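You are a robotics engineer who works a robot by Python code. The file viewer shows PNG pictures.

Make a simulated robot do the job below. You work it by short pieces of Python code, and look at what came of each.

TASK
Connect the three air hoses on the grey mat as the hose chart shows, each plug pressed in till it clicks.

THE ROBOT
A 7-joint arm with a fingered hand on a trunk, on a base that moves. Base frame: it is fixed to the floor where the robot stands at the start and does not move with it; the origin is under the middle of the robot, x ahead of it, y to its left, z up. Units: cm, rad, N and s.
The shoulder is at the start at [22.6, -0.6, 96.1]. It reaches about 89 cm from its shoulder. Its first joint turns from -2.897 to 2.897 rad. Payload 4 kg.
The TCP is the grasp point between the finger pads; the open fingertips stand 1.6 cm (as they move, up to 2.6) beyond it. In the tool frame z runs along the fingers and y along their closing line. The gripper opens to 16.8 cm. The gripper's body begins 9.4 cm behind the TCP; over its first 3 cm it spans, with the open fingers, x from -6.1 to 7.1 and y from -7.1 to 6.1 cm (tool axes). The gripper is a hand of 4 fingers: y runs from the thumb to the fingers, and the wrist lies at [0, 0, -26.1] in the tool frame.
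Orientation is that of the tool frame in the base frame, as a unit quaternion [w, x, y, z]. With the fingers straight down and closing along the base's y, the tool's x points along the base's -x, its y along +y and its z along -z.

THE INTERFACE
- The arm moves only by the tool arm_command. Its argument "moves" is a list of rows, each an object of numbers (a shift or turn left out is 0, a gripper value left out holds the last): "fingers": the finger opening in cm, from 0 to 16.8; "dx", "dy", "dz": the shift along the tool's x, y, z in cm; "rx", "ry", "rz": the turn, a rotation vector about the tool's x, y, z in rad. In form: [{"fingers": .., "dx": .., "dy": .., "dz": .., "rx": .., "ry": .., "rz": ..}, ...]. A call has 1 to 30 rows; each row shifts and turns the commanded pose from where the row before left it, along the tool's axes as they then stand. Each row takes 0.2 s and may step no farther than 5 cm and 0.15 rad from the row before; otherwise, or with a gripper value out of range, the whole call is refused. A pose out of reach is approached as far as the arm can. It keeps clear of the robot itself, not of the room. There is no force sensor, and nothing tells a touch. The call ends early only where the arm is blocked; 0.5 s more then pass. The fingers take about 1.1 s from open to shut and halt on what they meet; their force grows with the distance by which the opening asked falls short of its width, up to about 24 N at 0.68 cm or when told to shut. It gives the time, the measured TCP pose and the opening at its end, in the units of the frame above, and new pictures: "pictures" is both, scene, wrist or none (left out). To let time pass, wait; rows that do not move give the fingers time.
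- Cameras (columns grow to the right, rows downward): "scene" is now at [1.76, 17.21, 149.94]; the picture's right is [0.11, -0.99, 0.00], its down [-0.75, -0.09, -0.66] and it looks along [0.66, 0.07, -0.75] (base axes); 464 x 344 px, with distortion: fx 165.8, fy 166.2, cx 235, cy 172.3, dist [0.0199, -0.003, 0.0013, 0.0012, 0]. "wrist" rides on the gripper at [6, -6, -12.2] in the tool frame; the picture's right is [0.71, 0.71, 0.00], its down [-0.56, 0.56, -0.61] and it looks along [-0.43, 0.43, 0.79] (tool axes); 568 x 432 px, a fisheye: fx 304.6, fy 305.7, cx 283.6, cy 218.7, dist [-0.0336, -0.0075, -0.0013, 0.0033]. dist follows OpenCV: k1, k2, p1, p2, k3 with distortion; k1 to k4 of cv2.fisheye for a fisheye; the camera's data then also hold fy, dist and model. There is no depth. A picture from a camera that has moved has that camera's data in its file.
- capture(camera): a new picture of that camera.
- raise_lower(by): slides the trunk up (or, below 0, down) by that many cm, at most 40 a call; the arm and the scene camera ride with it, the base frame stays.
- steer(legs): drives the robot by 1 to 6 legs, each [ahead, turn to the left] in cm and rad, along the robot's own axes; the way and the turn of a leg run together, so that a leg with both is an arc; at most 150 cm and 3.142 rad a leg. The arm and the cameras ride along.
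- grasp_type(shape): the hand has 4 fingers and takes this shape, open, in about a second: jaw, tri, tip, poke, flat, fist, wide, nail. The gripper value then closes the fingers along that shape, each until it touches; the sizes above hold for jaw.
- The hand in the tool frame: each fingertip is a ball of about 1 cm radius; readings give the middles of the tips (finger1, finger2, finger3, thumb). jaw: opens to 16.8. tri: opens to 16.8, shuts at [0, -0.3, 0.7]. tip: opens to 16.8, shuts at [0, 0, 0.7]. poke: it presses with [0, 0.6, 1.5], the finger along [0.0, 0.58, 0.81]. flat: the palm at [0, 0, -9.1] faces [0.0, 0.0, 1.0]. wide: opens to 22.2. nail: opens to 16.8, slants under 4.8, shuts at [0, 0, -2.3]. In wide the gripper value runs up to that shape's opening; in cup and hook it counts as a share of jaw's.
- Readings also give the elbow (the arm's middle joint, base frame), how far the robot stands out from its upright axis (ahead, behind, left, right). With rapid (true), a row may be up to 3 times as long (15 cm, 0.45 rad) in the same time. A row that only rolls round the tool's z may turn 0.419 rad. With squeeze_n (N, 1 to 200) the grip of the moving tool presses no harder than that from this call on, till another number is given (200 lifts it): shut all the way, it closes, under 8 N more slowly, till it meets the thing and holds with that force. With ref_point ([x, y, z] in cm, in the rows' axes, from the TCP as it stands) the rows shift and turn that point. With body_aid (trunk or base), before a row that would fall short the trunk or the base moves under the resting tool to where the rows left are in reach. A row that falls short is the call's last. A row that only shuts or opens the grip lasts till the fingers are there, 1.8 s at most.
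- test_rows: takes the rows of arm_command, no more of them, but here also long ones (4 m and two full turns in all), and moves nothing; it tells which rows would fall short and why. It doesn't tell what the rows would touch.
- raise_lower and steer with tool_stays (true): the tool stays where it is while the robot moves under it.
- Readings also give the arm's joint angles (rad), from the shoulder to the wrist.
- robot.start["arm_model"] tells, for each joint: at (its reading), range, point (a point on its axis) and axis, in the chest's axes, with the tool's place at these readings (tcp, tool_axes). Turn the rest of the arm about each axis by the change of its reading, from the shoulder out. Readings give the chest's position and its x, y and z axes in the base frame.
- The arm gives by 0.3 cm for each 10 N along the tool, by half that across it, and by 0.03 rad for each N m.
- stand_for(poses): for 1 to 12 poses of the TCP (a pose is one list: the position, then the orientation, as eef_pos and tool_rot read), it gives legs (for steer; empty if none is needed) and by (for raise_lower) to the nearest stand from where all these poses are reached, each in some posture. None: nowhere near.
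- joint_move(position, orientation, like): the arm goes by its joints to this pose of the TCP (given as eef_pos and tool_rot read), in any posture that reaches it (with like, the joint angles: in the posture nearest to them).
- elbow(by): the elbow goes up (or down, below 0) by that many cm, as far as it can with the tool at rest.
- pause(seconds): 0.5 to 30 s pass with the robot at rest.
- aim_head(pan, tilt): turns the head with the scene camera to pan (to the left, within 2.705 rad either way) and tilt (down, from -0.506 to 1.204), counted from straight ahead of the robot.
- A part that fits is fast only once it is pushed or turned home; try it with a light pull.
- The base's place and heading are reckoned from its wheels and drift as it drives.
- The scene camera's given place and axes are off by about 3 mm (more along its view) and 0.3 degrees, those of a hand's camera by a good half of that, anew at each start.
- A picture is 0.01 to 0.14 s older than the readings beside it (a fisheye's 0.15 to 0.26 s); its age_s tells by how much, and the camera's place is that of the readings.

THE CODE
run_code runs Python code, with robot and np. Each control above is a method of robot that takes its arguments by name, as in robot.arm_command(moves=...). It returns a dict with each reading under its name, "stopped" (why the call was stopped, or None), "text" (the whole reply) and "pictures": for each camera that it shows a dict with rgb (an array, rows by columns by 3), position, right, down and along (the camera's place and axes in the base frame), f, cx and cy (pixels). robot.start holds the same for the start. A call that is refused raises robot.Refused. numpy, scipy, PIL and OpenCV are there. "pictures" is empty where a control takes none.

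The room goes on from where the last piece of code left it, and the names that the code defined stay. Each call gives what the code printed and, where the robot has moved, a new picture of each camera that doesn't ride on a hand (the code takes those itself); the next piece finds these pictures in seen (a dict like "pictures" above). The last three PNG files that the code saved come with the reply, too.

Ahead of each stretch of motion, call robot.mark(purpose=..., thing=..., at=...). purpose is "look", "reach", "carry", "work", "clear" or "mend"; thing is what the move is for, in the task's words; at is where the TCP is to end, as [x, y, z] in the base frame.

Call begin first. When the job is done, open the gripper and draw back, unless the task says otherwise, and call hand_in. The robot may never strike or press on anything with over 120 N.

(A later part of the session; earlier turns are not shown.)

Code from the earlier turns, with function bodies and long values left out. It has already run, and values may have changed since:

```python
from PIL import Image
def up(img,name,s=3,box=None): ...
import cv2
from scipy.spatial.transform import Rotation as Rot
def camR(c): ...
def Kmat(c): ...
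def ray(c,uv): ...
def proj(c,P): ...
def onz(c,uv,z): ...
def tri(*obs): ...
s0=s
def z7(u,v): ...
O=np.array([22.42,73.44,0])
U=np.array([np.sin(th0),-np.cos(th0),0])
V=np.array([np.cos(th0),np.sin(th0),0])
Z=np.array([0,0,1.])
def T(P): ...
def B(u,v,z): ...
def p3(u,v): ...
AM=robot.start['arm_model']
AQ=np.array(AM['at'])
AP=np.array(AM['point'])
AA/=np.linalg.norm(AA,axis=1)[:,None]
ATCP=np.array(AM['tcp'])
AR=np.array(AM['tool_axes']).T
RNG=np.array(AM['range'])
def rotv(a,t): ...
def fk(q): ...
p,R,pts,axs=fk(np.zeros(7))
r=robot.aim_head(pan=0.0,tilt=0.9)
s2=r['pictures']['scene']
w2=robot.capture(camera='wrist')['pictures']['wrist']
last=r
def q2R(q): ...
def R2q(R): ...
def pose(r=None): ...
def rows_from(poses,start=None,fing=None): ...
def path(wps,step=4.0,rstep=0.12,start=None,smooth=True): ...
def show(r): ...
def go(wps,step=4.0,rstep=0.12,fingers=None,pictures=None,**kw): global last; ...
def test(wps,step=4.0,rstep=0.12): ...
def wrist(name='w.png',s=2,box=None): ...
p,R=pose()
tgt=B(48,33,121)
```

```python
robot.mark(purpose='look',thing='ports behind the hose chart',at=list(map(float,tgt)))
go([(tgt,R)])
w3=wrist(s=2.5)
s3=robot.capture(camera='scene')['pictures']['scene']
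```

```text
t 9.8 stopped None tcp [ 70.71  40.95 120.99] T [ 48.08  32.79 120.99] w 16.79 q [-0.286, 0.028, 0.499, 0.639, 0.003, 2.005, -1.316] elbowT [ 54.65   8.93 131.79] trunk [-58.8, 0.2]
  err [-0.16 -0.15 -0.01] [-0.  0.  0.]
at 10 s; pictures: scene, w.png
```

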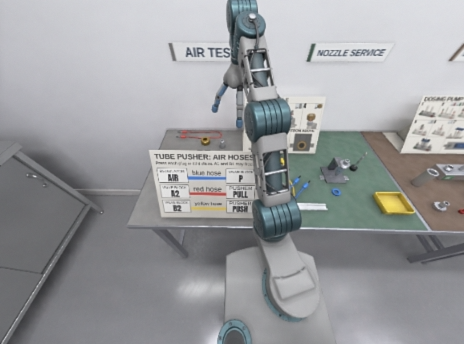

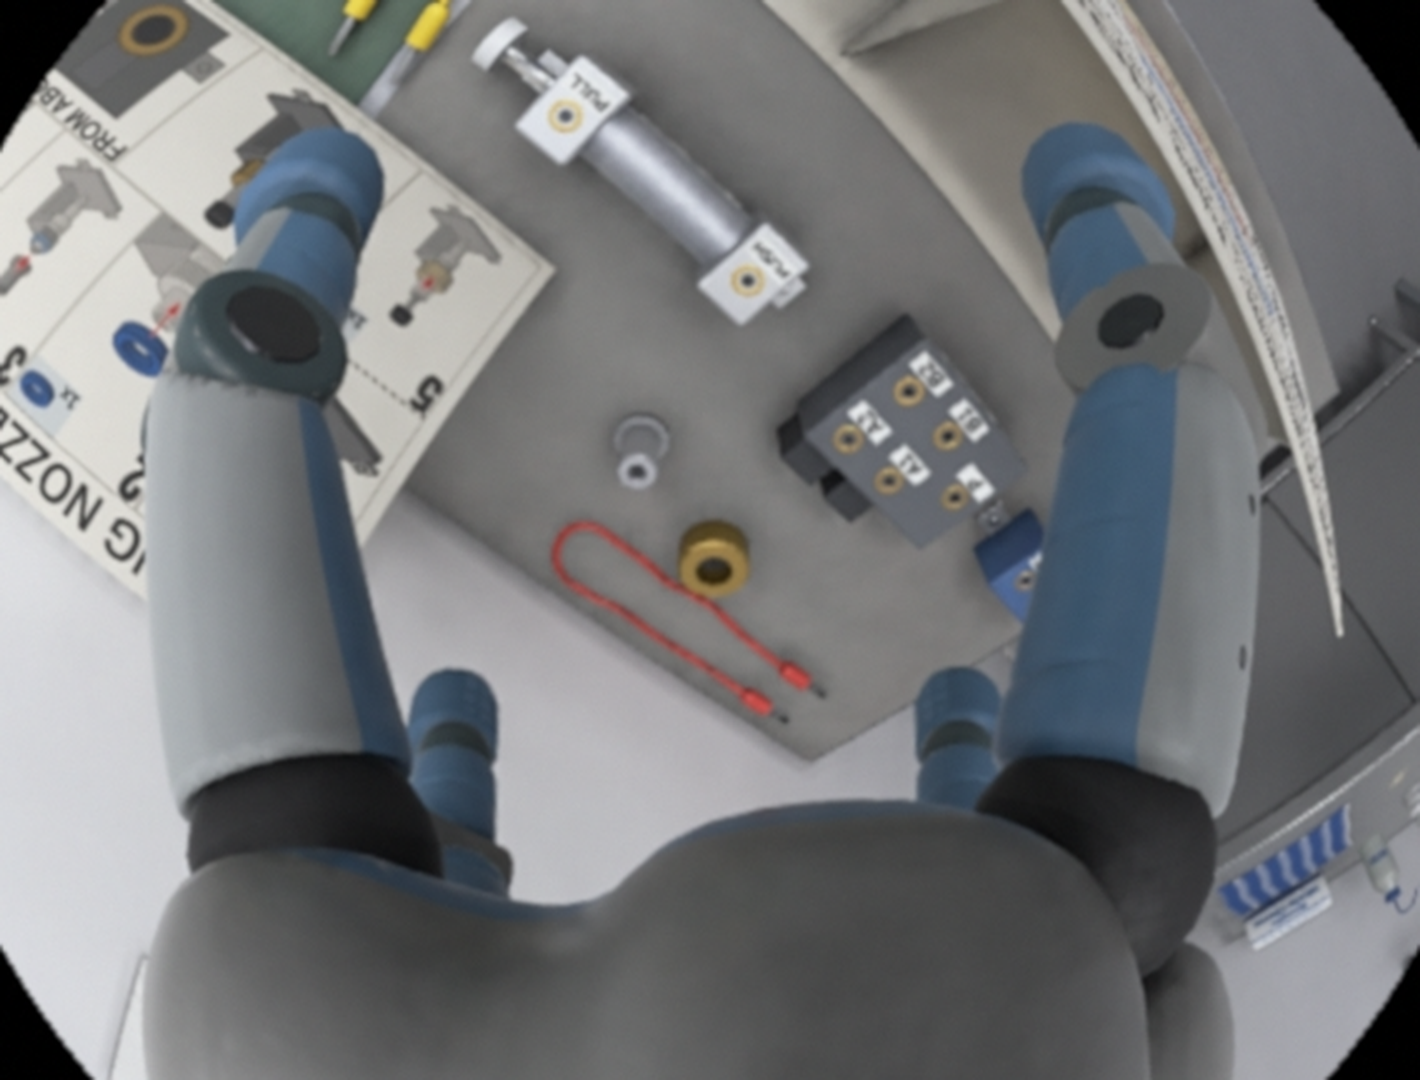

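```python
from PIL import ImageDraw
def ortho(c,z,u0,u1,v0,v1,res=14,name='o.png',grid=5):
    us=np.arange(u0,u1,1/res);vs=np.arange(v1,v0,-1/res)
    UU,VV=np.meshgrid(us,vs);P=O+UU.reshape(-1,1)*U+VV.reshape(-1,1)*V+z*Z
    uv=proj(c,P).astype(np.float32).reshape(len(vs),len(us),2)
    im=Image.fromarray(cv2.remap(c['rgb'],uv[...,0],uv[...,1],cv2.INTER_CUBIC));d=ImageDraw.Draw(im)
    for u in np.arange(np.ceil(u0/grid)*grid,u1,grid):
        d.text(((u-u0)*res+2,0),'%g'%u,fill=(255,0,255))
        for v in np.arange(np.ceil(v0/grid)*grid,v1,grid):
            x,y=(u-u0)*res,(v1-v)*res;d.line([x-3,y,x+3,y],fill=(255,0,255));d.line([x,y-3,x,y+3],fill=(255,0,255))
    for v in np.arange(np.ceil(v0/grid)*grid,v1,grid): d.text((0,(v1-v)*res),'%g'%v,fill=(255,0,255))
    im.save(name)
def ps(u,v,s,ox=0,oy=0): return (ox+(u+.5)/s-.5,oy+(v+.5)/s-.5)
for n,a,b in [('yeltip',ps(74,253,2),ps(333,55,2.5)),('corner',ps(450,660,2),ps(812,762,2.5)),('red',ps(408,609,2),ps(795,676,2.5)),('chartTLnozzle',ps(66,622,2),ps(298,688,2.5))]:
    P,e=tri((w2,a),(w3,b));print(n,T(P),e)
ortho(w3,84.5,-5,95,0,72,name='o1.png')
ortho(w2,84.5,50,105,-2,55,res=18,name='o2.png')
up(s3['rgb'],'s.png',6,(140,90,380,240))
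```

```text
yeltip [72.82 41.54 86.7 ] [array([0.2, 0.2]), array([-0.2, -0.2])]
corner [ 0.59 64.65 86.19] [array([-0. , -0.2]), array([0.1, 0.2])]
red [13.76 56.14 87.83] [array([-0. , -0.1]), array([0. , 0.1])]
chartTLnozzle [ 50.9   55.27 113.93] [array([0.3, 0.7]), array([-0.5, -1.2])]
at 10 s; pictures: o1.png, o2.png, s.png
```

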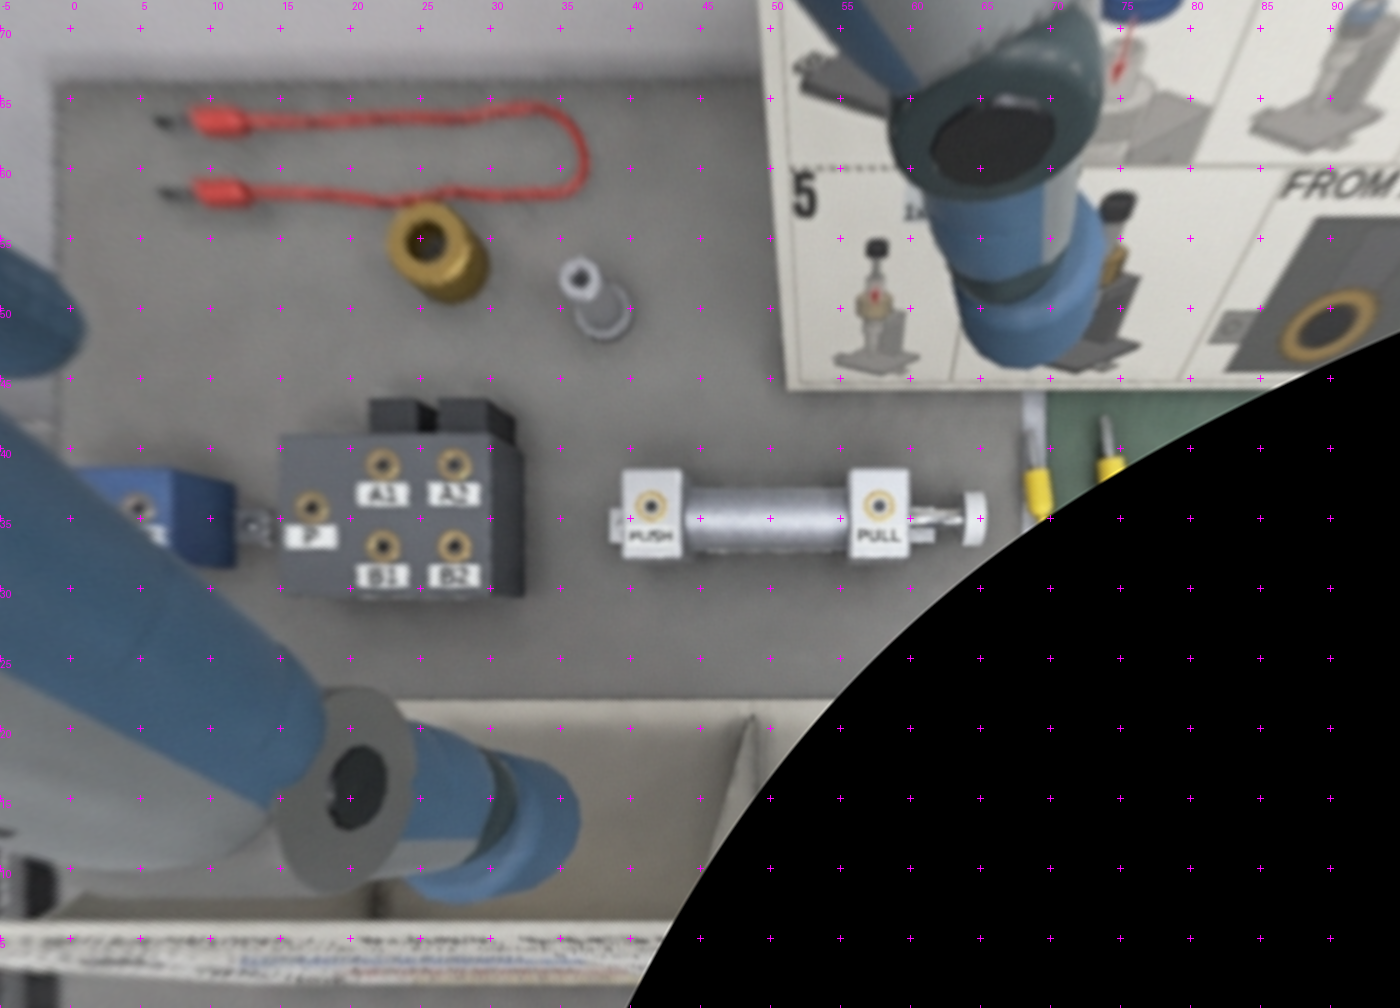

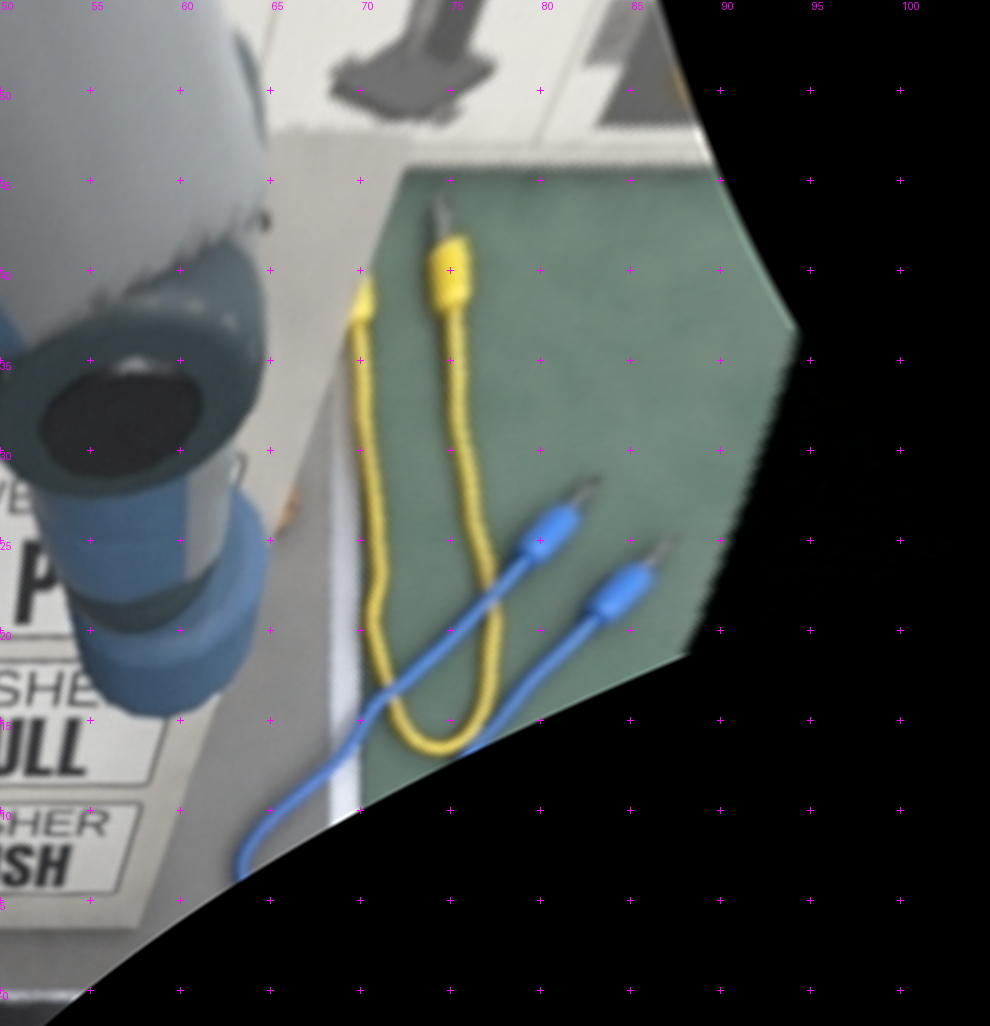

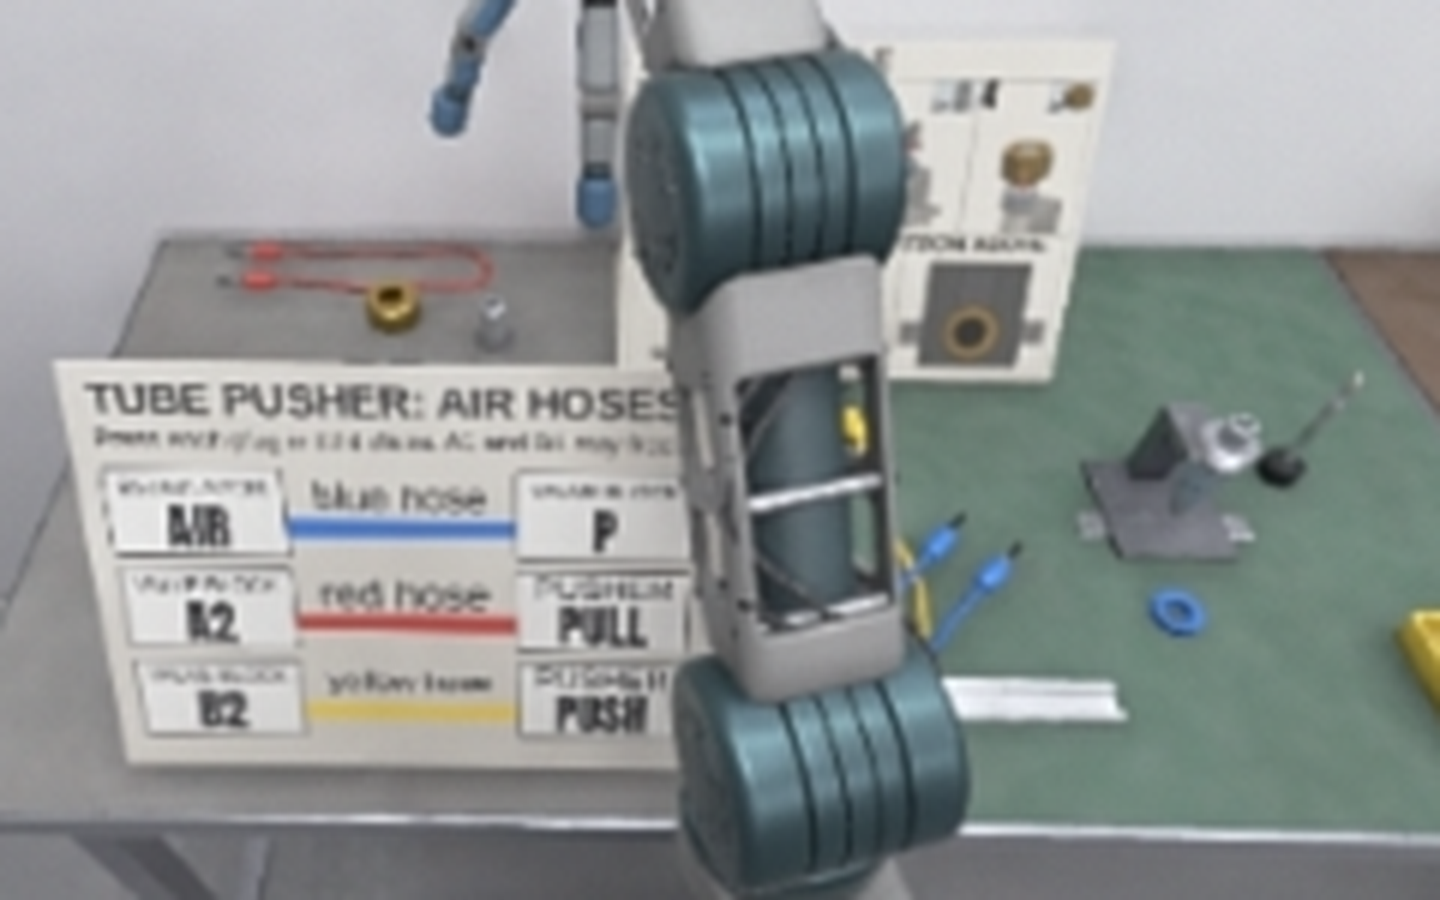

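```python
def chest(r=None):
    r=r or last; return np.array(r['chest position'],float),np.array(r['chest axes'],float).T
def fkw(q,ch=None):
    c,C=ch or chest(); p,R,pts,axs=fk(q); return c+C@p,C@R,c+pts@C.T,axs@C.T
def jac(q,ch):
    p,R,pts,axs=fkw(q,ch); return p,R,np.r_[np.cross(axs,p-pts).T,axs.T*30]
def dik(q,pt,Rt,ch,W=np.ones(7),it=30):
    q=np.array(q,float)
    for _ in range(it):
        p,R,J=jac(q,ch); e=np.r_[pt-p,Rot.from_matrix(Rt@R.T).as_rotvec()*30]
        if np.linalg.norm(e)<0.02: break
        w=W.copy()
        for _2 in range(3):
            dq=(w[:,None]*J.T)@np.linalg.solve(J@(w[:,None]*J.T)+1.0*np.eye(6),e)
            bad=((q+dq>RNG[:,1])&(dq>0))|((q+dq<RNG[:,0])&(dq<0))
            if not (bad&(w>0)).any(): break
            w[bad]=0
        dq*=min(1,0.3/max(1e-9,abs(dq).max())); q=np.clip(q+dq,RNG[:,0],RNG[:,1])
    return q,np.linalg.norm(e)
q=np.array([0.031,-1.325,-0.152,1.447,0.002,1.847,-0.279]);ch=chest()
p0,R0=fkw(q,ch)[:2]
for pp,RR in path([(tgt,R0)],start=(p0,R0)): q,e=dik(q,pp,RR,ch)
print(q,e,last['joint angles'])
print(fkw(last['joint angles'])[0],pose()[0])
for n,a in dict(PULL=(565,116),PUSH=(747,281),B2=(908,390),A2=(848,439),B1=(947,437),A1=(888,481),P=(955,497),AIR=(1025,580)).items():
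    print(n,T(onz(w3,ps(*a,2.5),91)),T(onz(w3,ps(*a,2.5),92)))
up(w3['rgb'],'a.png',6,(170,0,430,260))
up(w2['rgb'],'b.png',8,(20,0,170,140))
```

```text
[-0.27 -0.    0.5   0.64  0.    2.   -1.3 ] 0.11082807690714315 [-0.286, 0.028, 0.499, 0.639, 0.003, 2.005, -1.316]
[ 70.92  40.88 120.88] [ 70.71  40.95 120.99]
PULL [57.31 34.69 91.  ] [57.24 34.5  92.  ]
PUSH [43.18 34.69 91.  ] [43.45 34.5  92.  ]
B2 [31.12 32.15 91.  ] [31.67 32.02 92.  ]
A2 [31.01 37.22 91.  ] [31.56 36.97 92.  ]
B1 [26.56 32.22 91.  ] [27.22 32.09 92.  ]
A1 [26.6  37.26 91.  ] [27.25 37.01 92.  ]
P [22.19 34.52 91.  ] [22.95 34.34 92.  ]
AIR [11.52 34.53 91.  ] [12.53 34.34 92.  ]
at 10 s; pictures: a.png, b.png
```

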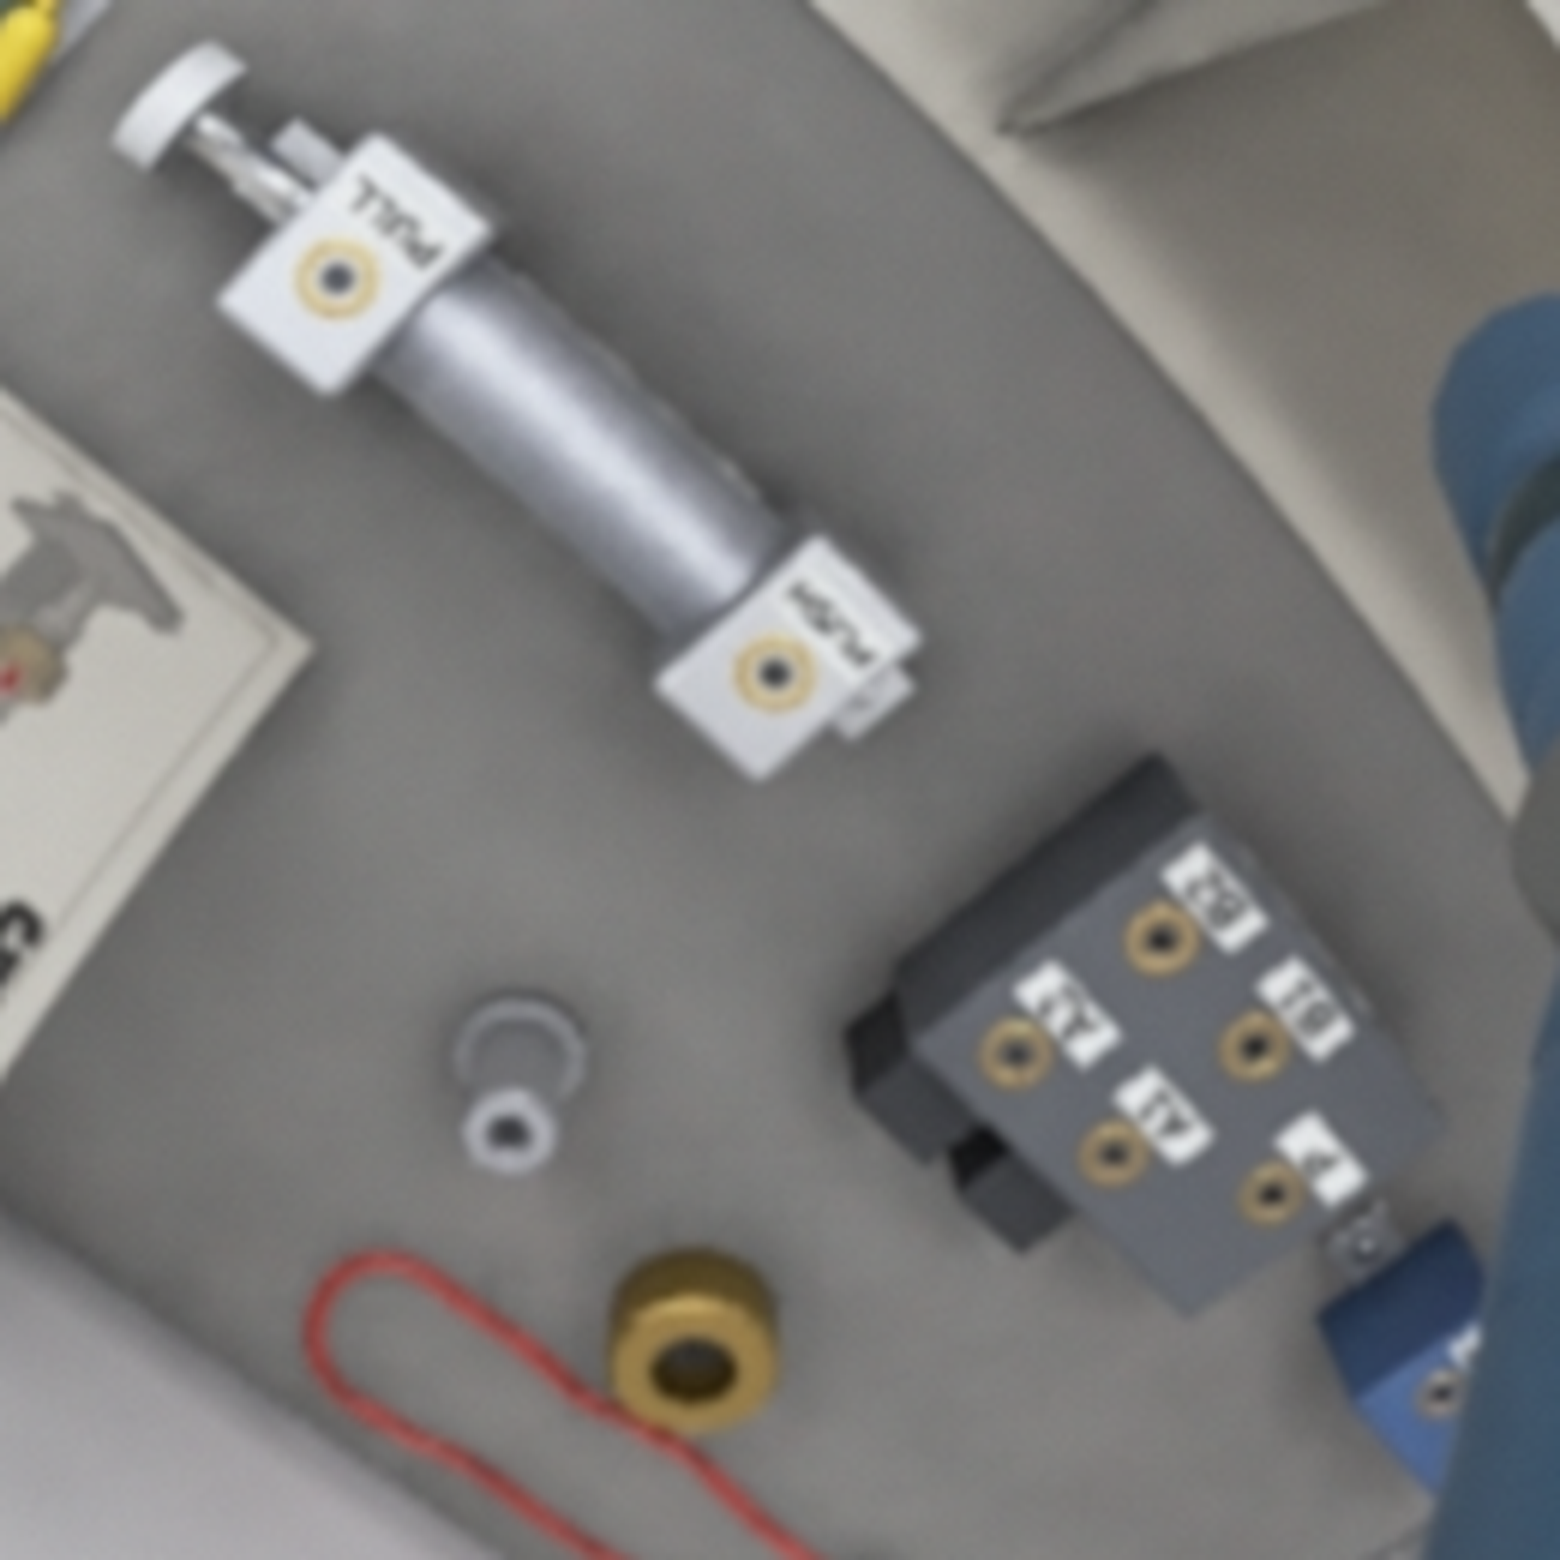

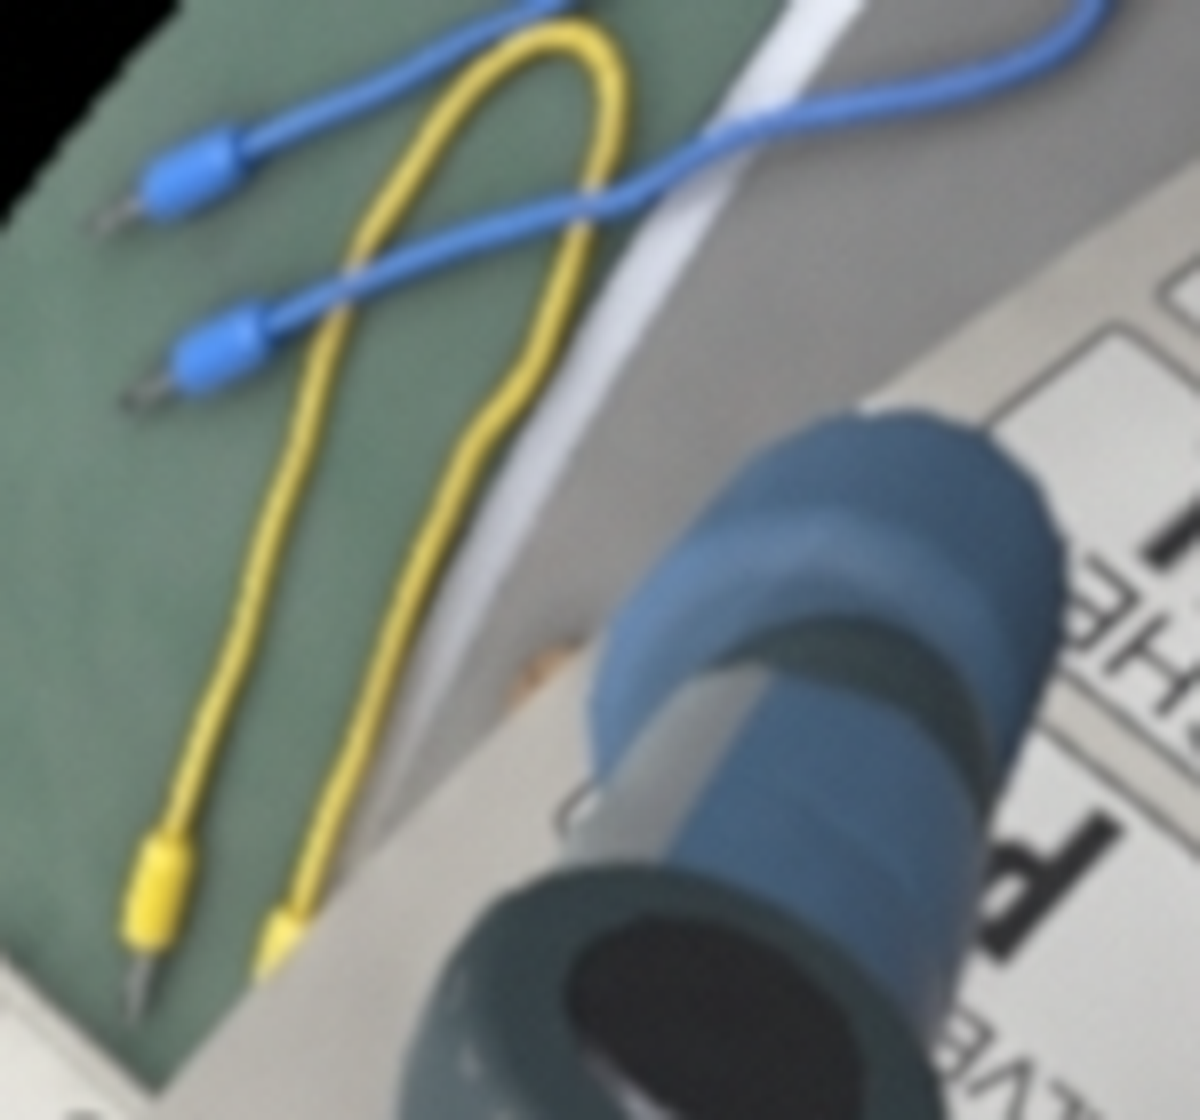

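```python
ZT=86.0
def toolR(z,h):
    z=z/np.linalg.norm(z);h=h-z*(h@z);h/=np.linalg.norm(h);l=np.cross(z,h)
    return np.array([(h+l)/2**.5,(l-h)/2**.5,z]).T
def az(a): a=np.radians(a); return np.cos(a)*U+np.sin(a)*V
def Rpick(a,al):
    al=np.radians(al);d=az(a); return toolR(np.sin(al)*d-np.cos(al)*Z,np.cos(al)*d+np.sin(al)*Z)
def Rins(a,al):
    "plug straight down; wrist and camera lean toward azimuth a"
    al=np.radians(al);d=az(a); return toolR(-np.sin(al)*Z-np.cos(al)*d,-np.cos(al)*Z+np.sin(al)*d)
Ht=np.array([1,-1,0])/2**.5;Lt=np.array([1,1,0])/2**.5;Zt=np.array([0,0,1.])
def pinch_t(w,zt=1.3): return -(w/2+1)/2**.5*Ht+zt*Zt
def at(P,R,pt): return (np.array(P)-R@pt,R)
def boxd(P,lo,hi):
    d=np.maximum(np.maximum(np.array(lo)-P,P-np.array(hi)),0);return np.linalg.norm(d,axis=-1)
def slabd(P,u0,u1,a,b):
    a=np.array(a);b=np.array(b);x=P[:,1:]-a;t=np.clip(x@(b-a)/((b-a)@(b-a)),0,1)
    return np.hypot(np.linalg.norm(x-t[:,None]*(b-a),axis=1),np.maximum(0,np.maximum(u0-P[:,0],P[:,0]-u1)))
OBS=dict(table=lambda P:boxd(P,(0,0,80),(200,65,ZT)),wall=lambda P:66.5-P[:,1],
 chart1=lambda P:np.minimum(slabd(P,14,58,(4.5,ZT),(20,112)),np.minimum(slabd(P,23,49.5,(22,ZT),(15,103)),boxd(P,(14,4,ZT),(58,22.3,ZT+.6)))),
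 chart2=lambda P:slabd(P,50.5,94,(43.5,ZT),(56,114)),
 pusher=lambda P:boxd(P,(41,30.8,ZT),(64.5,37.3,91.5)),valve=lambda P:boxd(P,(19.5,29,ZT),(33.7,42,91.5)),reg=lambda P:boxd(P,(3,31,ZT),(14,38,92)),
 ring=lambda P:boxd(P,(25.5,48.5,ZT),(31,54,89.7)),nozzle=lambda P:boxd(P,(37,47,ZT),(40.5,51,92.5)))
def spheres(q,ch,w=4):
    p,R,pts,axs=fkw(q,ch);S=[]
    def seg(n,a,b,r,k=4):
        for t in np.linspace(0,1,k):S.append((n,a+(b-a)*t,r))
    seg('link1',pts[0]+4*Z,pts[1]-3*Z,5);seg('J3',pts[2]-3*axs[2],pts[2]+3*axs[2],6,2);seg('upper',pts[2],pts[3],5.5,6);seg('J4',pts[3]-3*axs[3],pts[3]+3*axs[3],6,2)
    seg('fore',pts[3],pts[4],5,5);seg('J5',pts[4]-2.5*axs[4],pts[4]+2.5*axs[4],4.8,2);seg('J6',pts[5]-2.5*axs[5],pts[5]+2.5*axs[5],5,2);seg('neck',pts[5],p-17*R[:,2],4)
    S.append(('palm',p-13.5*R[:,2],4.8));S.append(('cam',p+R@np.array([6.4,-6.4,-13.2]),2.8))
    for d in np.array([[1,0,0],[0,1,0],[-1,0,0],[0,-1,0.]]):
        S.append(('palm',p+R@(3.6*d-12*Zt),2.6));seg('finger',p+R@(4.5*d-10*Zt),p+R@((w/2+1.6)*d-1.5*Zt),1.2)
    return S
def clear(q,ch,w=4):
    S=spheres(q,ch,w);P=np.array([s[1] for s in S])-O;P=np.c_[P@U,P@V,P[:,2]];r=np.array([s[2] for s in S]);out=[]
    for n,f in OBS.items():
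        d=f(P)-r;i=d.argmin();out.append((round(float(d[i]),1),n,S[i][0]))
    return sorted(out)
def sim(wps,q=None,ch=None,w=4,verbose=True):
    q=np.array(last['joint angles'] if q is None else q,float);ch=ch or chest();st=fkw(q,ch)[:2]
    for wp in wps:
        worst={};em=0;mm=9
        for pp,RR in path([wp],start=st,step=2,rstep=0.06):
            q,e=dik(q,pp,RR,ch);em=max(em,e);mm=min(mm,np.minimum(q-RNG[:,0],RNG[:,1]-q).min())
            for d,n,l in clear(q,ch,w):
                if d<worst.get(n,(99,))[0]:worst[n]=(d,n,l)
        st=wp
        if verbose:print(T(wp[0]),'q',q,'err %.2f marg %.2f'%(em,mm),sorted(worst.values())[:3],'sh',T(fkw(q,ch)[2][2])[:2])
    return q
AL=62
Rp=Rpick(90,AL)
pre=at(B(68.5,32,99),Rp,pinch_t(4)); pk=at(B(68.5,35.5,87),Rp,pinch_t(4))
for a in (0,-30,-60):
    Ri=Rins(a,AL)
    print(a);q=sim([pre,pk,at(B(68.5,33,97),Rp,pinch_t(4)),at(B(50,35,106),Ri,pinch_t(4)),at(B(43.2,34.7,94.5),Ri,pinch_t(4)),at(B(31.2,32.2,94.5),Ri,pinch_t(4))])
```

```text
0
[ 68.5   31.85 101.48] q [ 1.72 -1.69  1.    0.1  -1.39  1.43 -2.59] err 20.97 marg 0.02 [(5.2, 'chart1', 'finger'), (9.4, 'table', 'link1'), (17.8, 'pusher', 'finger')] sh [ 80.03 -23.98]
[68.5  35.35 89.48] q [ 1.61 -1.69  1.    0.1  -1.39  1.57 -2.47] err 29.18 marg 0.07 [(9.5, 'chart1', 'finger'), (19.5, 'pusher', 'finger'), (20.0, 'chart2', 'finger')] sh [ 80.18 -22.28]
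[68.5  32.85 99.48] q [ 1.69 -1.69  1.    0.1  -1.39  1.47 -2.56] err 28.52 marg 0.07 [(9.5, 'chart1', 'finger'), (19.6, 'pusher', 'finger'), (20.0, 'chart2', 'finger')] sh [ 80.09 -23.47]
[ 52.48  35.   106.15] q [ 0.56 -0.56  0.7   0.98 -1.36  1.07 -1.02] err 21.68 marg 0.05 [(4.8, 'chart1', 'palm'), (10.4, 'table', 'link1'), (11.3, 'pusher', 'finger')] sh [72.36 -7.59]
[45.68 34.7  94.65] q [ 0.91 -1.17  0.95  0.94 -0.84  0.92 -1.32] err 0.01 marg 0.17 [(2.1, 'pusher', 'finger'), (7.6, 'table', 'finger'), (8.1, 'chart1', 'fore')] sh [ 76.6  -11.37]
[33.68 32.2  94.65] q [ 0.75 -1.25  0.97  0.9  -0.71  0.89 -1.21] err 0.01 marg 0.63 [(2.1, 'pusher', 'finger'), (3.2, 'valve', 'finger'), (3.8, 'chart1', 'fore')] sh [74.76 -9.41]
-30
[ 68.5   31.85 101.48] q [ 1.72 -1.69  1.    0.1  -1.39  1.43 -2.59] err 20.97 marg 0.02 [(5.2, 'chart1', 'finger'), (9.4, 'table', 'link1'), (17.8, 'pusher', 'finger')] sh [ 80.03 -23.98]
[68.5  35.35 89.48] q [ 1.61 -1.69  1.    0.1  -1.39  1.57 -2.47] err 29.18 marg 0.07 [(9.5, 'chart1', 'finger'), (19.5, 'pusher', 'finger'), (20.0, 'chart2', 'finger')] sh [ 80.18 -22.28]
[68.5  32.85 99.48] q [ 1.69 -1.69  1.    0.1  -1.39  1.47 -2.56] err 28.52 marg 0.07 [(9.5, 'chart1', 'finger'), (19.6, 'pusher', 'finger'), (20.0, 'chart2', 'finger')] sh [ 80.09 -23.47]
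[ 52.15  33.76 106.15] q [ 1.28 -1.49  1.02  0.35 -1.2   1.19 -0.39] err 21.84 marg 0.00 [(4.2, 'chart1', 'palm'), (11.9, 'pusher', 'finger'), (14.2, 'chart2', 'finger')] sh [ 79.46 -16.81]
[45.35 33.46 94.65] q [ 1.42 -1.79  1.41  0.05 -0.84  1.17 -0.6 ] err 0.02 marg 0.01 [(2.1, 'pusher', 'finger'), (2.4, 'chart1', 'J6'), (7.6, 'table', 'finger')] sh [ 79.99 -19.14]
[33.35 30.96 94.65] q [ 1.21 -1.85  1.42  0.04 -0.51  1.19 -0.66] err 0.01 marg 0.00 [(-1.6, 'chart1', 'J5'), (2.1, 'pusher', 'finger'), (2.6, 'valve', 'finger')] sh [ 79.08 -15.73]
-60
[ 68.5   31.85 101.48] q [ 1.72 -1.69  1.    0.1  -1.39  1.43 -2.59] err 20.97 marg 0.02 [(5.2, 'chart1', 'finger'), (9.4, 'table', 'link1'), (17.8, 'pusher', 'finger')] sh [ 80.03 -23.98]
[68.5  35.35 89.48] q [ 1.61 -1.69  1.    0.1  -1.39  1.57 -2.47] err 29.18 marg 0.07 [(9.5, 'chart1', 'finger'), (19.5, 'pusher', 'finger'), (20.0, 'chart2', 'finger')] sh [ 80.18 -22.28]
[68.5  32.85 99.48] q [ 1.69 -1.69  1.    0.1  -1.39  1.47 -2.56] err 28.52 marg 0.07 [(9.5, 'chart1', 'finger'), (19.6, 'pusher', 'finger'), (20.0, 'chart2', 'finger')] sh [ 80.09 -23.47]
[ 51.24  32.85 106.15] q [ 1.73 -2.14  1.16  0.12 -0.25  1.37 -0.63] err 21.98 marg 0.00 [(-1.1, 'chart1', 'cam'), (13.4, 'pusher', 'finger'), (15.3, 'chart2', 'finger')] sh [ 79.99 -24.22]
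[44.44 32.55 94.65] q [ 1.72 -2.29  1.41  0.05  0.07  1.19 -0.8 ] err 0.02 marg 0.01 [(-1.9, 'chart1', 'cam'), (2.1, 'pusher', 'finger'), (7.6, 'table', 'finger')] sh [ 80.03 -23.95]
[32.44 30.05 94.65] q [ 1.26 -2.15  1.33  0.2   0.41  1.12 -0.82] err 0.01 marg 0.03 [(-2.1, 'chart1', 'neck'), (2.1, 'pusher', 'finger'), (2.8, 'valve', 'finger')] sh [ 79.33 -16.42]
at 10 s; pictures: none, as the robot has not moved
```

```python
RNG[3,0]=0.35
Rnow=pose()[1]
mid=(B(62,27,113),toolR(-Z+0.25*V,az(20)))
for a in (0,-30):
    Ri=Rins(a,AL)
    print(a);q=sim([mid,pre,pk,at(B(68.5,33,97),Rp,pinch_t(4)),at(B(50,35,106),Ri,pinch_t(4)),at(B(43.2,34.7,94.5),Ri,pinch_t(4)),at(B(31.2,32.2,94.5),Ri,pinch_t(4))])
test([mid,pre,pk])
```

```text
0
[ 62.  27. 113.] q [-1.18  1.75  0.57  0.81 -1.47  1.44 -1.78] err 0.01 marg 0.00 [(3.4, 'chart1', 'finger'), (9.5, 'table', 'link1'), (20.1, 'chart2', 'finger')] sh [ 48.18 -15.5 ]
[ 68.5   31.85 101.48] q [-1.26  2.05  0.91  0.41 -1.45  1.01 -2.98] err 20.49 marg 0.00 [(3.4, 'chart1', 'finger'), (15.5, 'chart2', 'finger'), (16.2, 'table', 'link1')] sh [ 47.74 -16.72]
[68.5  35.35 89.48] q [-1.26  2.05  0.95  0.41 -1.45  1.05 -2.98] err 27.58 marg 0.02 [(10.7, 'chart1', 'finger'), (16.4, 'table', 'link1'), (16.9, 'chart2', 'finger')] sh [ 47.74 -16.72]
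[68.5  32.85 99.48] q [-1.26  2.05  0.94  0.41 -1.45  1.   -2.98] err 26.98 marg 0.02 [(10.7, 'chart1', 'finger'), (16.4, 'table', 'link1'), (16.8, 'chart2', 'finger')] sh [ 47.74 -16.72]
[ 52.48  35.   106.15] q [-0.17  0.46  0.59  1.19 -1.45  1.1  -1.24] err 20.71 marg 0.01 [(3.4, 'chart1', 'palm'), (9.4, 'table', 'link1'), (9.8, 'pusher', 'finger')] sh [60.71 -5.33]
[45.68 34.7  94.65] q [-0.68  0.94  0.7   1.43 -0.89  0.95 -1.84] err 0.00 marg 0.07 [(2.1, 'pusher', 'finger'), (6.2, 'chart1', 'J5'), (7.6, 'table', 'finger')] sh [53.  -8.9]
[33.68 32.2  94.65] q [-0.87  0.89  0.66  1.47 -0.79  0.84 -1.73] err 0.01 marg 0.58 [(2.1, 'pusher', 'finger'), (3.2, 'valve', 'finger'), (4.2, 'chart1', 'J5')] sh [ 50.81 -11.08]
-30
[ 62.  27. 113.] q [-1.18  1.75  0.57  0.81 -1.47  1.44 -1.78] err 0.01 marg 0.00 [(3.4, 'chart1', 'finger'), (9.5, 'table', 'link1'), (20.1, 'chart2', 'finger')] sh [ 48.18 -15.5 ]
[ 68.5   31.85 101.48] q [-1.26  2.05  0.91  0.41 -1.45  1.01 -2.98] err 20.49 marg 0.00 [(3.4, 'chart1', 'finger'), (15.5, 'chart2', 'finger'), (16.2, 'table', 'link1')] sh [ 47.74 -16.72]
[68.5  35.35 89.48] q [-1.26  2.05  0.95  0.41 -1.45  1.05 -2.98] err 27.58 marg 0.02 [(10.7, 'chart1', 'finger'), (16.4, 'table', 'link1'), (16.9, 'chart2', 'finger')] sh [ 47.74 -16.72]
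[68.5  32.85 99.48] q [-1.26  2.05  0.94  0.41 -1.45  1.   -2.98] err 26.98 marg 0.02 [(10.7, 'chart1', 'finger'), (16.4, 'table', 'link1'), (16.8, 'chart2', 'finger')] sh [ 47.74 -16.72]
[ 52.15  33.76 106.15] q [-0.95  1.44  0.55  1.23 -1.15  1.03 -1.21] err 20.82 marg 0.00 [(1.6, 'chart1', 'palm'), (9.4, 'pusher', 'finger'), (9.7, 'chart2', 'finger')] sh [ 49.97 -12.18]
[45.35 33.46 94.65] q [-1.34  1.65  0.76  1.3  -0.73  0.82 -1.52] err 0.02 marg 0.36 [(1.3, 'chart1', 'J5'), (2.1, 'pusher', 'finger'), (7.6, 'table', 'finger')] sh [ 47.38 -18.06]
[33.35 30.96 94.65] q [-1.53  1.56  0.73  1.34 -0.59  0.73 -1.38] err 0.01 marg 0.71 [(1.3, 'chart1', 'J5'), (2.1, 'pusher', 'finger'), (2.6, 'valve', 'finger')] sh [ 46.99 -21.17]
26 would fall short: row 14, 15, 16, 17, 18, 19, 20, 21, 22, 23, 24, 25, 26 (row 14: joint 4, 5 at its end (1 is at the shoulder); short by 0.4 cm and 0.035 rad; another posture of the arm reaches the last pose; with body_aid the robot looks for a place from which the rows are in reach)
fingertips at the last pose, as now bent (base frame): [[86.7, 18.3, 95.0], [81.0, 16.0, 83.3], [76.2, 28.2, 83.3], [81.9, 30.5, 95.0]]
at 10 s; pictures: scene
```

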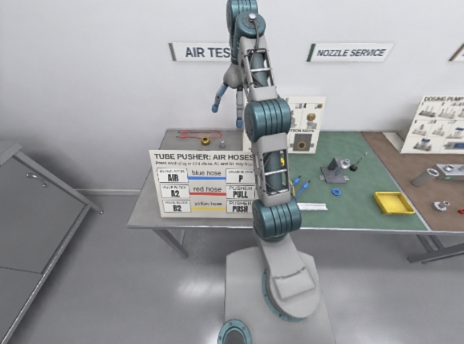

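```python
HP={'R':-Lt,'L':Lt,'T':Ht}   # the tool's direction that is up at the pick, camera at right / left / top
def toolR2(z,hp,side):
    z=z/np.linalg.norm(z);hp=hp-z*(hp@z);hp/=np.linalg.norm(hp)
    a=HP[side];M=np.array([a,np.cross(Zt,a),Zt]).T;N=np.array([hp,np.cross(z,hp),z]).T
    return N@M.T
def Rpick(a,al,side):
    al=np.radians(al);d=az(a); return toolR2(np.sin(al)*d-np.cos(al)*Z,np.cos(al)*d+np.sin(al)*Z,side)
def Rins(a,al,side):
    al=np.radians(al);d=az(a); return toolR2(-np.sin(al)*Z-np.cos(al)*d,-np.cos(al)*Z+np.sin(al)*d,side)
def pinch_t(w,side,zt=1.3): return -(w/2+1)/2**.5*HP[side]+zt*Zt
sd='R';pt=pinch_t(4,sd)
Rp=Rpick(90,AL,sd)
mid=(B(63,31,114),Rpick(75,8,sd))
pre=at(B(68.5,34,97),Rp,pt); pk=at(B(68.5,35.5,87),Rp,pt)
for a in (10,-10,-30):
    Ri=Rins(a,AL,sd)
    print(a);q=sim([mid,pre,pk,at(B(68,33,94),Rpick(90,45,sd),pt),at(B(62,33,100),Rpick(60,0,sd),pt),at(B(47,34.7,100),Ri,pt),at(B(43.2,34.7,94.5),Ri,pt),at(B(31.2,32.2,100),Ri,pt),at(B(31.2,32.2,94.5),Ri,pt)])
test([mid,pre,pk])
```

```text
10
[ 63.  31. 114.] q [-0.5   0.91  0.39  1.05 -1.46  1.55 -1.03] err 0.02 marg 0.00 [(8.5, 'chart1', 'finger'), (9.5, 'table', 'link1'), (19.7, 'chart2', 'finger')] sh [55.49 -7.19]
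[68.5  33.85 99.48] q [-1.52  2.23  1.26  0.35 -0.89  0.64 -2.28] err 12.11 marg 0.00 [(6.2, 'chart2', 'finger'), (6.6, 'chart1', 'finger'), (9.1, 'pusher', 'finger')] sh [ 47.   -21.03]
[68.5  35.35 89.48] q [-1.58  2.23  1.53  0.35 -0.7   0.38 -2.51] err 12.12 marg 0.00 [(-0.5, 'chart2', 'finger'), (-0.3, 'table', 'finger'), (3.6, 'pusher', 'palm')] sh [ 46.99 -21.98]
[68.   33.58 96.42] q [-1.68  2.23  1.24  0.35 -0.64  0.92 -2.29] err 11.03 marg 0.00 [(0.1, 'chart2', 'finger'), (1.0, 'table', 'finger'), (2.8, 'pusher', 'finger')] sh [ 47.1  -23.63]
[ 63.06  34.84 101.3 ] q [-1.12  1.42  0.91  0.66 -0.05  1.57 -2.07] err 7.54 marg 0.00 [(5.1, 'chart1', 'J6'), (5.1, 'pusher', 'finger'), (7.3, 'chart2', 'finger')] sh [ 48.57 -14.6 ]
[ 49.45  35.13 100.15] q [-0.17  0.35  0.63  1.35 -1.15  1.07 -0.09] err 0.02 marg 0.31 [(4.5, 'chart1', 'cam'), (7.6, 'pusher', 'finger'), (9.4, 'table', 'link1')] sh [60.7  -5.33]
[45.65 35.13 94.65] q [-0.29  0.41  0.67  1.48 -0.88  0.95 -0.33] err 0.02 marg 0.36 [(2.1, 'pusher', 'finger'), (4.5, 'chart1', 'cam'), (7.6, 'chart2', 'finger')] sh [58.68 -5.82]
[ 33.65  32.63 100.15] q [-0.42  0.31  0.59  1.4  -0.95  0.96  0.01] err 0.01 marg 0.51 [(2.0, 'chart1', 'cam'), (2.5, 'pusher', 'finger'), (7.8, 'valve', 'finger')] sh [56.73 -6.56]
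[33.65 32.63 94.65] q [-0.46  0.34  0.64  1.52 -0.79  0.85 -0.2 ] err 0.00 marg 0.55 [(2.1, 'chart1', 'cam'), (2.9, 'valve', 'finger'), (4.0, 'pusher', 'finger')] sh [56.15 -6.84]
-10
[ 63.  31. 114.] q [-0.5   0.91  0.39  1.05 -1.46  1.55 -1.03] err 0.02 marg 0.00 [(8.5, 'chart1', 'finger'), (9.5, 'table', 'link1'), (19.7, 'chart2', 'finger')] sh [55.49 -7.19]
[68.5  33.85 99.48] q [-1.52  2.23  1.26  0.35 -0.89  0.64 -2.28] err 12.11 marg 0.00 [(6.2, 'chart2', 'finger'), (6.6, 'chart1', 'finger'), (9.1, 'pusher', 'finger')] sh [ 47.   -21.03]
[68.5  35.35 89.48] q [-1.58  2.23  1.53  0.35 -0.7   0.38 -2.51] err 12.12 marg 0.00 [(-0.5, 'chart2', 'finger'), (-0.3, 'table', 'finger'), (3.6, 'pusher', 'palm')] sh [ 46.99 -21.98]
[68.   33.58 96.42] q [-1.68  2.23  1.24  0.35 -0.64  0.92 -2.29] err 11.03 marg 0.00 [(0.1, 'chart2', 'finger'), (1.0, 'table', 'finger'), (2.8, 'pusher', 'finger')] sh [ 47.1  -23.63]
[ 63.06  34.84 101.3 ] q [-1.12  1.42  0.91  0.66 -0.05  1.57 -2.07] err 7.54 marg 0.00 [(5.1, 'chart1', 'J6'), (5.1, 'pusher', 'finger'), (7.3, 'chart2', 'finger')] sh [ 48.57 -14.6 ]
[ 49.45  34.27 100.15] q [-0.51  0.82  0.47  1.6  -0.91  0.94 -0.13] err 0.02 marg 0.47 [(1.5, 'chart1', 'cam'), (7.6, 'pusher', 'finger'), (10.0, 'table', 'link1')] sh [55.4  -7.24]
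[45.65 34.27 94.65] q [-0.61  0.84  0.55  1.67 -0.74  0.8  -0.26] err 0.01 marg 0.58 [(1.6, 'chart1', 'cam'), (2.1, 'pusher', 'finger'), (7.6, 'table', 'finger')] sh [53.93 -8.18]
[ 33.65  31.77 100.15] q [-0.76  0.73  0.44  1.63 -0.74  0.82  0.04] err 0.01 marg 0.73 [(-1.0, 'chart1', 'cam'), (2.5, 'pusher', 'finger'), (7.8, 'valve', 'finger')] sh [52.07 -9.72]
[33.65 31.77 94.65] q [-0.79  0.76  0.52  1.7  -0.64  0.7  -0.1 ] err 0.02 marg 0.74 [(-0.7, 'chart1', 'cam'), (2.9, 'valve', 'finger'), (4.0, 'pusher', 'finger')] sh [ 51.68 -10.11]
-30
[ 63.  31. 114.] q [-0.5   0.91  0.39  1.05 -1.46  1.55 -1.03] err 0.02 marg 0.00 [(8.5, 'chart1', 'finger'), (9.5, 'table', 'link1'), (19.7, 'chart2', 'finger')] sh [55.49 -7.19]
[68.5  33.85 99.48] q [-1.52  2.23  1.26  0.35 -0.89  0.64 -2.28] err 12.11 marg 0.00 [(6.2, 'chart2', 'finger'), (6.6, 'chart1', 'finger'), (9.1, 'pusher', 'finger')] sh [ 47.   -21.03]
[68.5  35.35 89.48] q [-1.58  2.23  1.53  0.35 -0.7   0.38 -2.51] err 12.12 marg 0.00 [(-0.5, 'chart2', 'finger'), (-0.3, 'table', 'finger'), (3.6, 'pusher', 'palm')] sh [ 46.99 -21.98]
[68.   33.58 96.42] q [-1.68  2.23  1.24  0.35 -0.64  0.92 -2.29] err 11.03 marg 0.00 [(0.1, 'chart2', 'finger'), (1.0, 'table', 'finger'), (2.8, 'pusher', 'finger')] sh [ 47.1  -23.63]
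[ 63.06  34.84 101.3 ] q [-1.12  1.42  0.91  0.66 -0.05  1.57 -2.07] err 7.54 marg 0.00 [(5.1, 'chart1', 'J6'), (5.1, 'pusher', 'finger'), (7.3, 'chart2', 'finger')] sh [ 48.57 -14.6 ]
[ 49.15  33.46 100.15] q [-0.77  1.12  0.37  1.73 -0.73  0.8  -0.01] err 0.02 marg 0.46 [(-0.3, 'chart1', 'cam'), (7.6, 'pusher', 'finger'), (10.4, 'chart2', 'finger')] sh [51.91 -9.88]
[45.35 33.46 94.65] q [-0.86  1.11  0.47  1.79 -0.6   0.64 -0.08] err 0.02 marg 0.76 [(-0.1, 'chart1', 'cam'), (2.1, 'pusher', 'finger'), (7.6, 'table', 'finger')] sh [ 50.9  -10.98]
[ 33.35  30.96 100.15] q [-1.02  0.99  0.35  1.74 -0.54  0.7   0.21] err 0.01 marg 0.77 [(-2.7, 'chart1', 'cam'), (2.5, 'pusher', 'finger'), (7.3, 'valve', 'finger')] sh [ 49.36 -13.12]
[33.35 30.96 94.65] q [-1.05  1.01  0.45  1.8  -0.48  0.55  0.11] err 0.02 marg 0.76 [(-2.2, 'chart1', 'cam'), (2.6, 'valve', 'finger'), (3.8, 'pusher', 'finger')] sh [ 49.16 -13.47]
17 would fall short: row 10, 11, 12, 13, 14, 15, 16, 17 (row 10: joint 2, 4 at its end (1 is at the shoulder); short by 1.9 cm and 0.122 rad; another posture of the arm reaches the last pose; with body_aid the robot looks for a place from which the rows are in reach)
fingertips at the last pose, as now bent (base frame): [[81.0, 16.0, 83.3], [76.2, 28.2, 83.4], [81.9, 30.5, 95.0], [86.7, 18.2, 95.0]]
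at 10 s; pictures: scene
```

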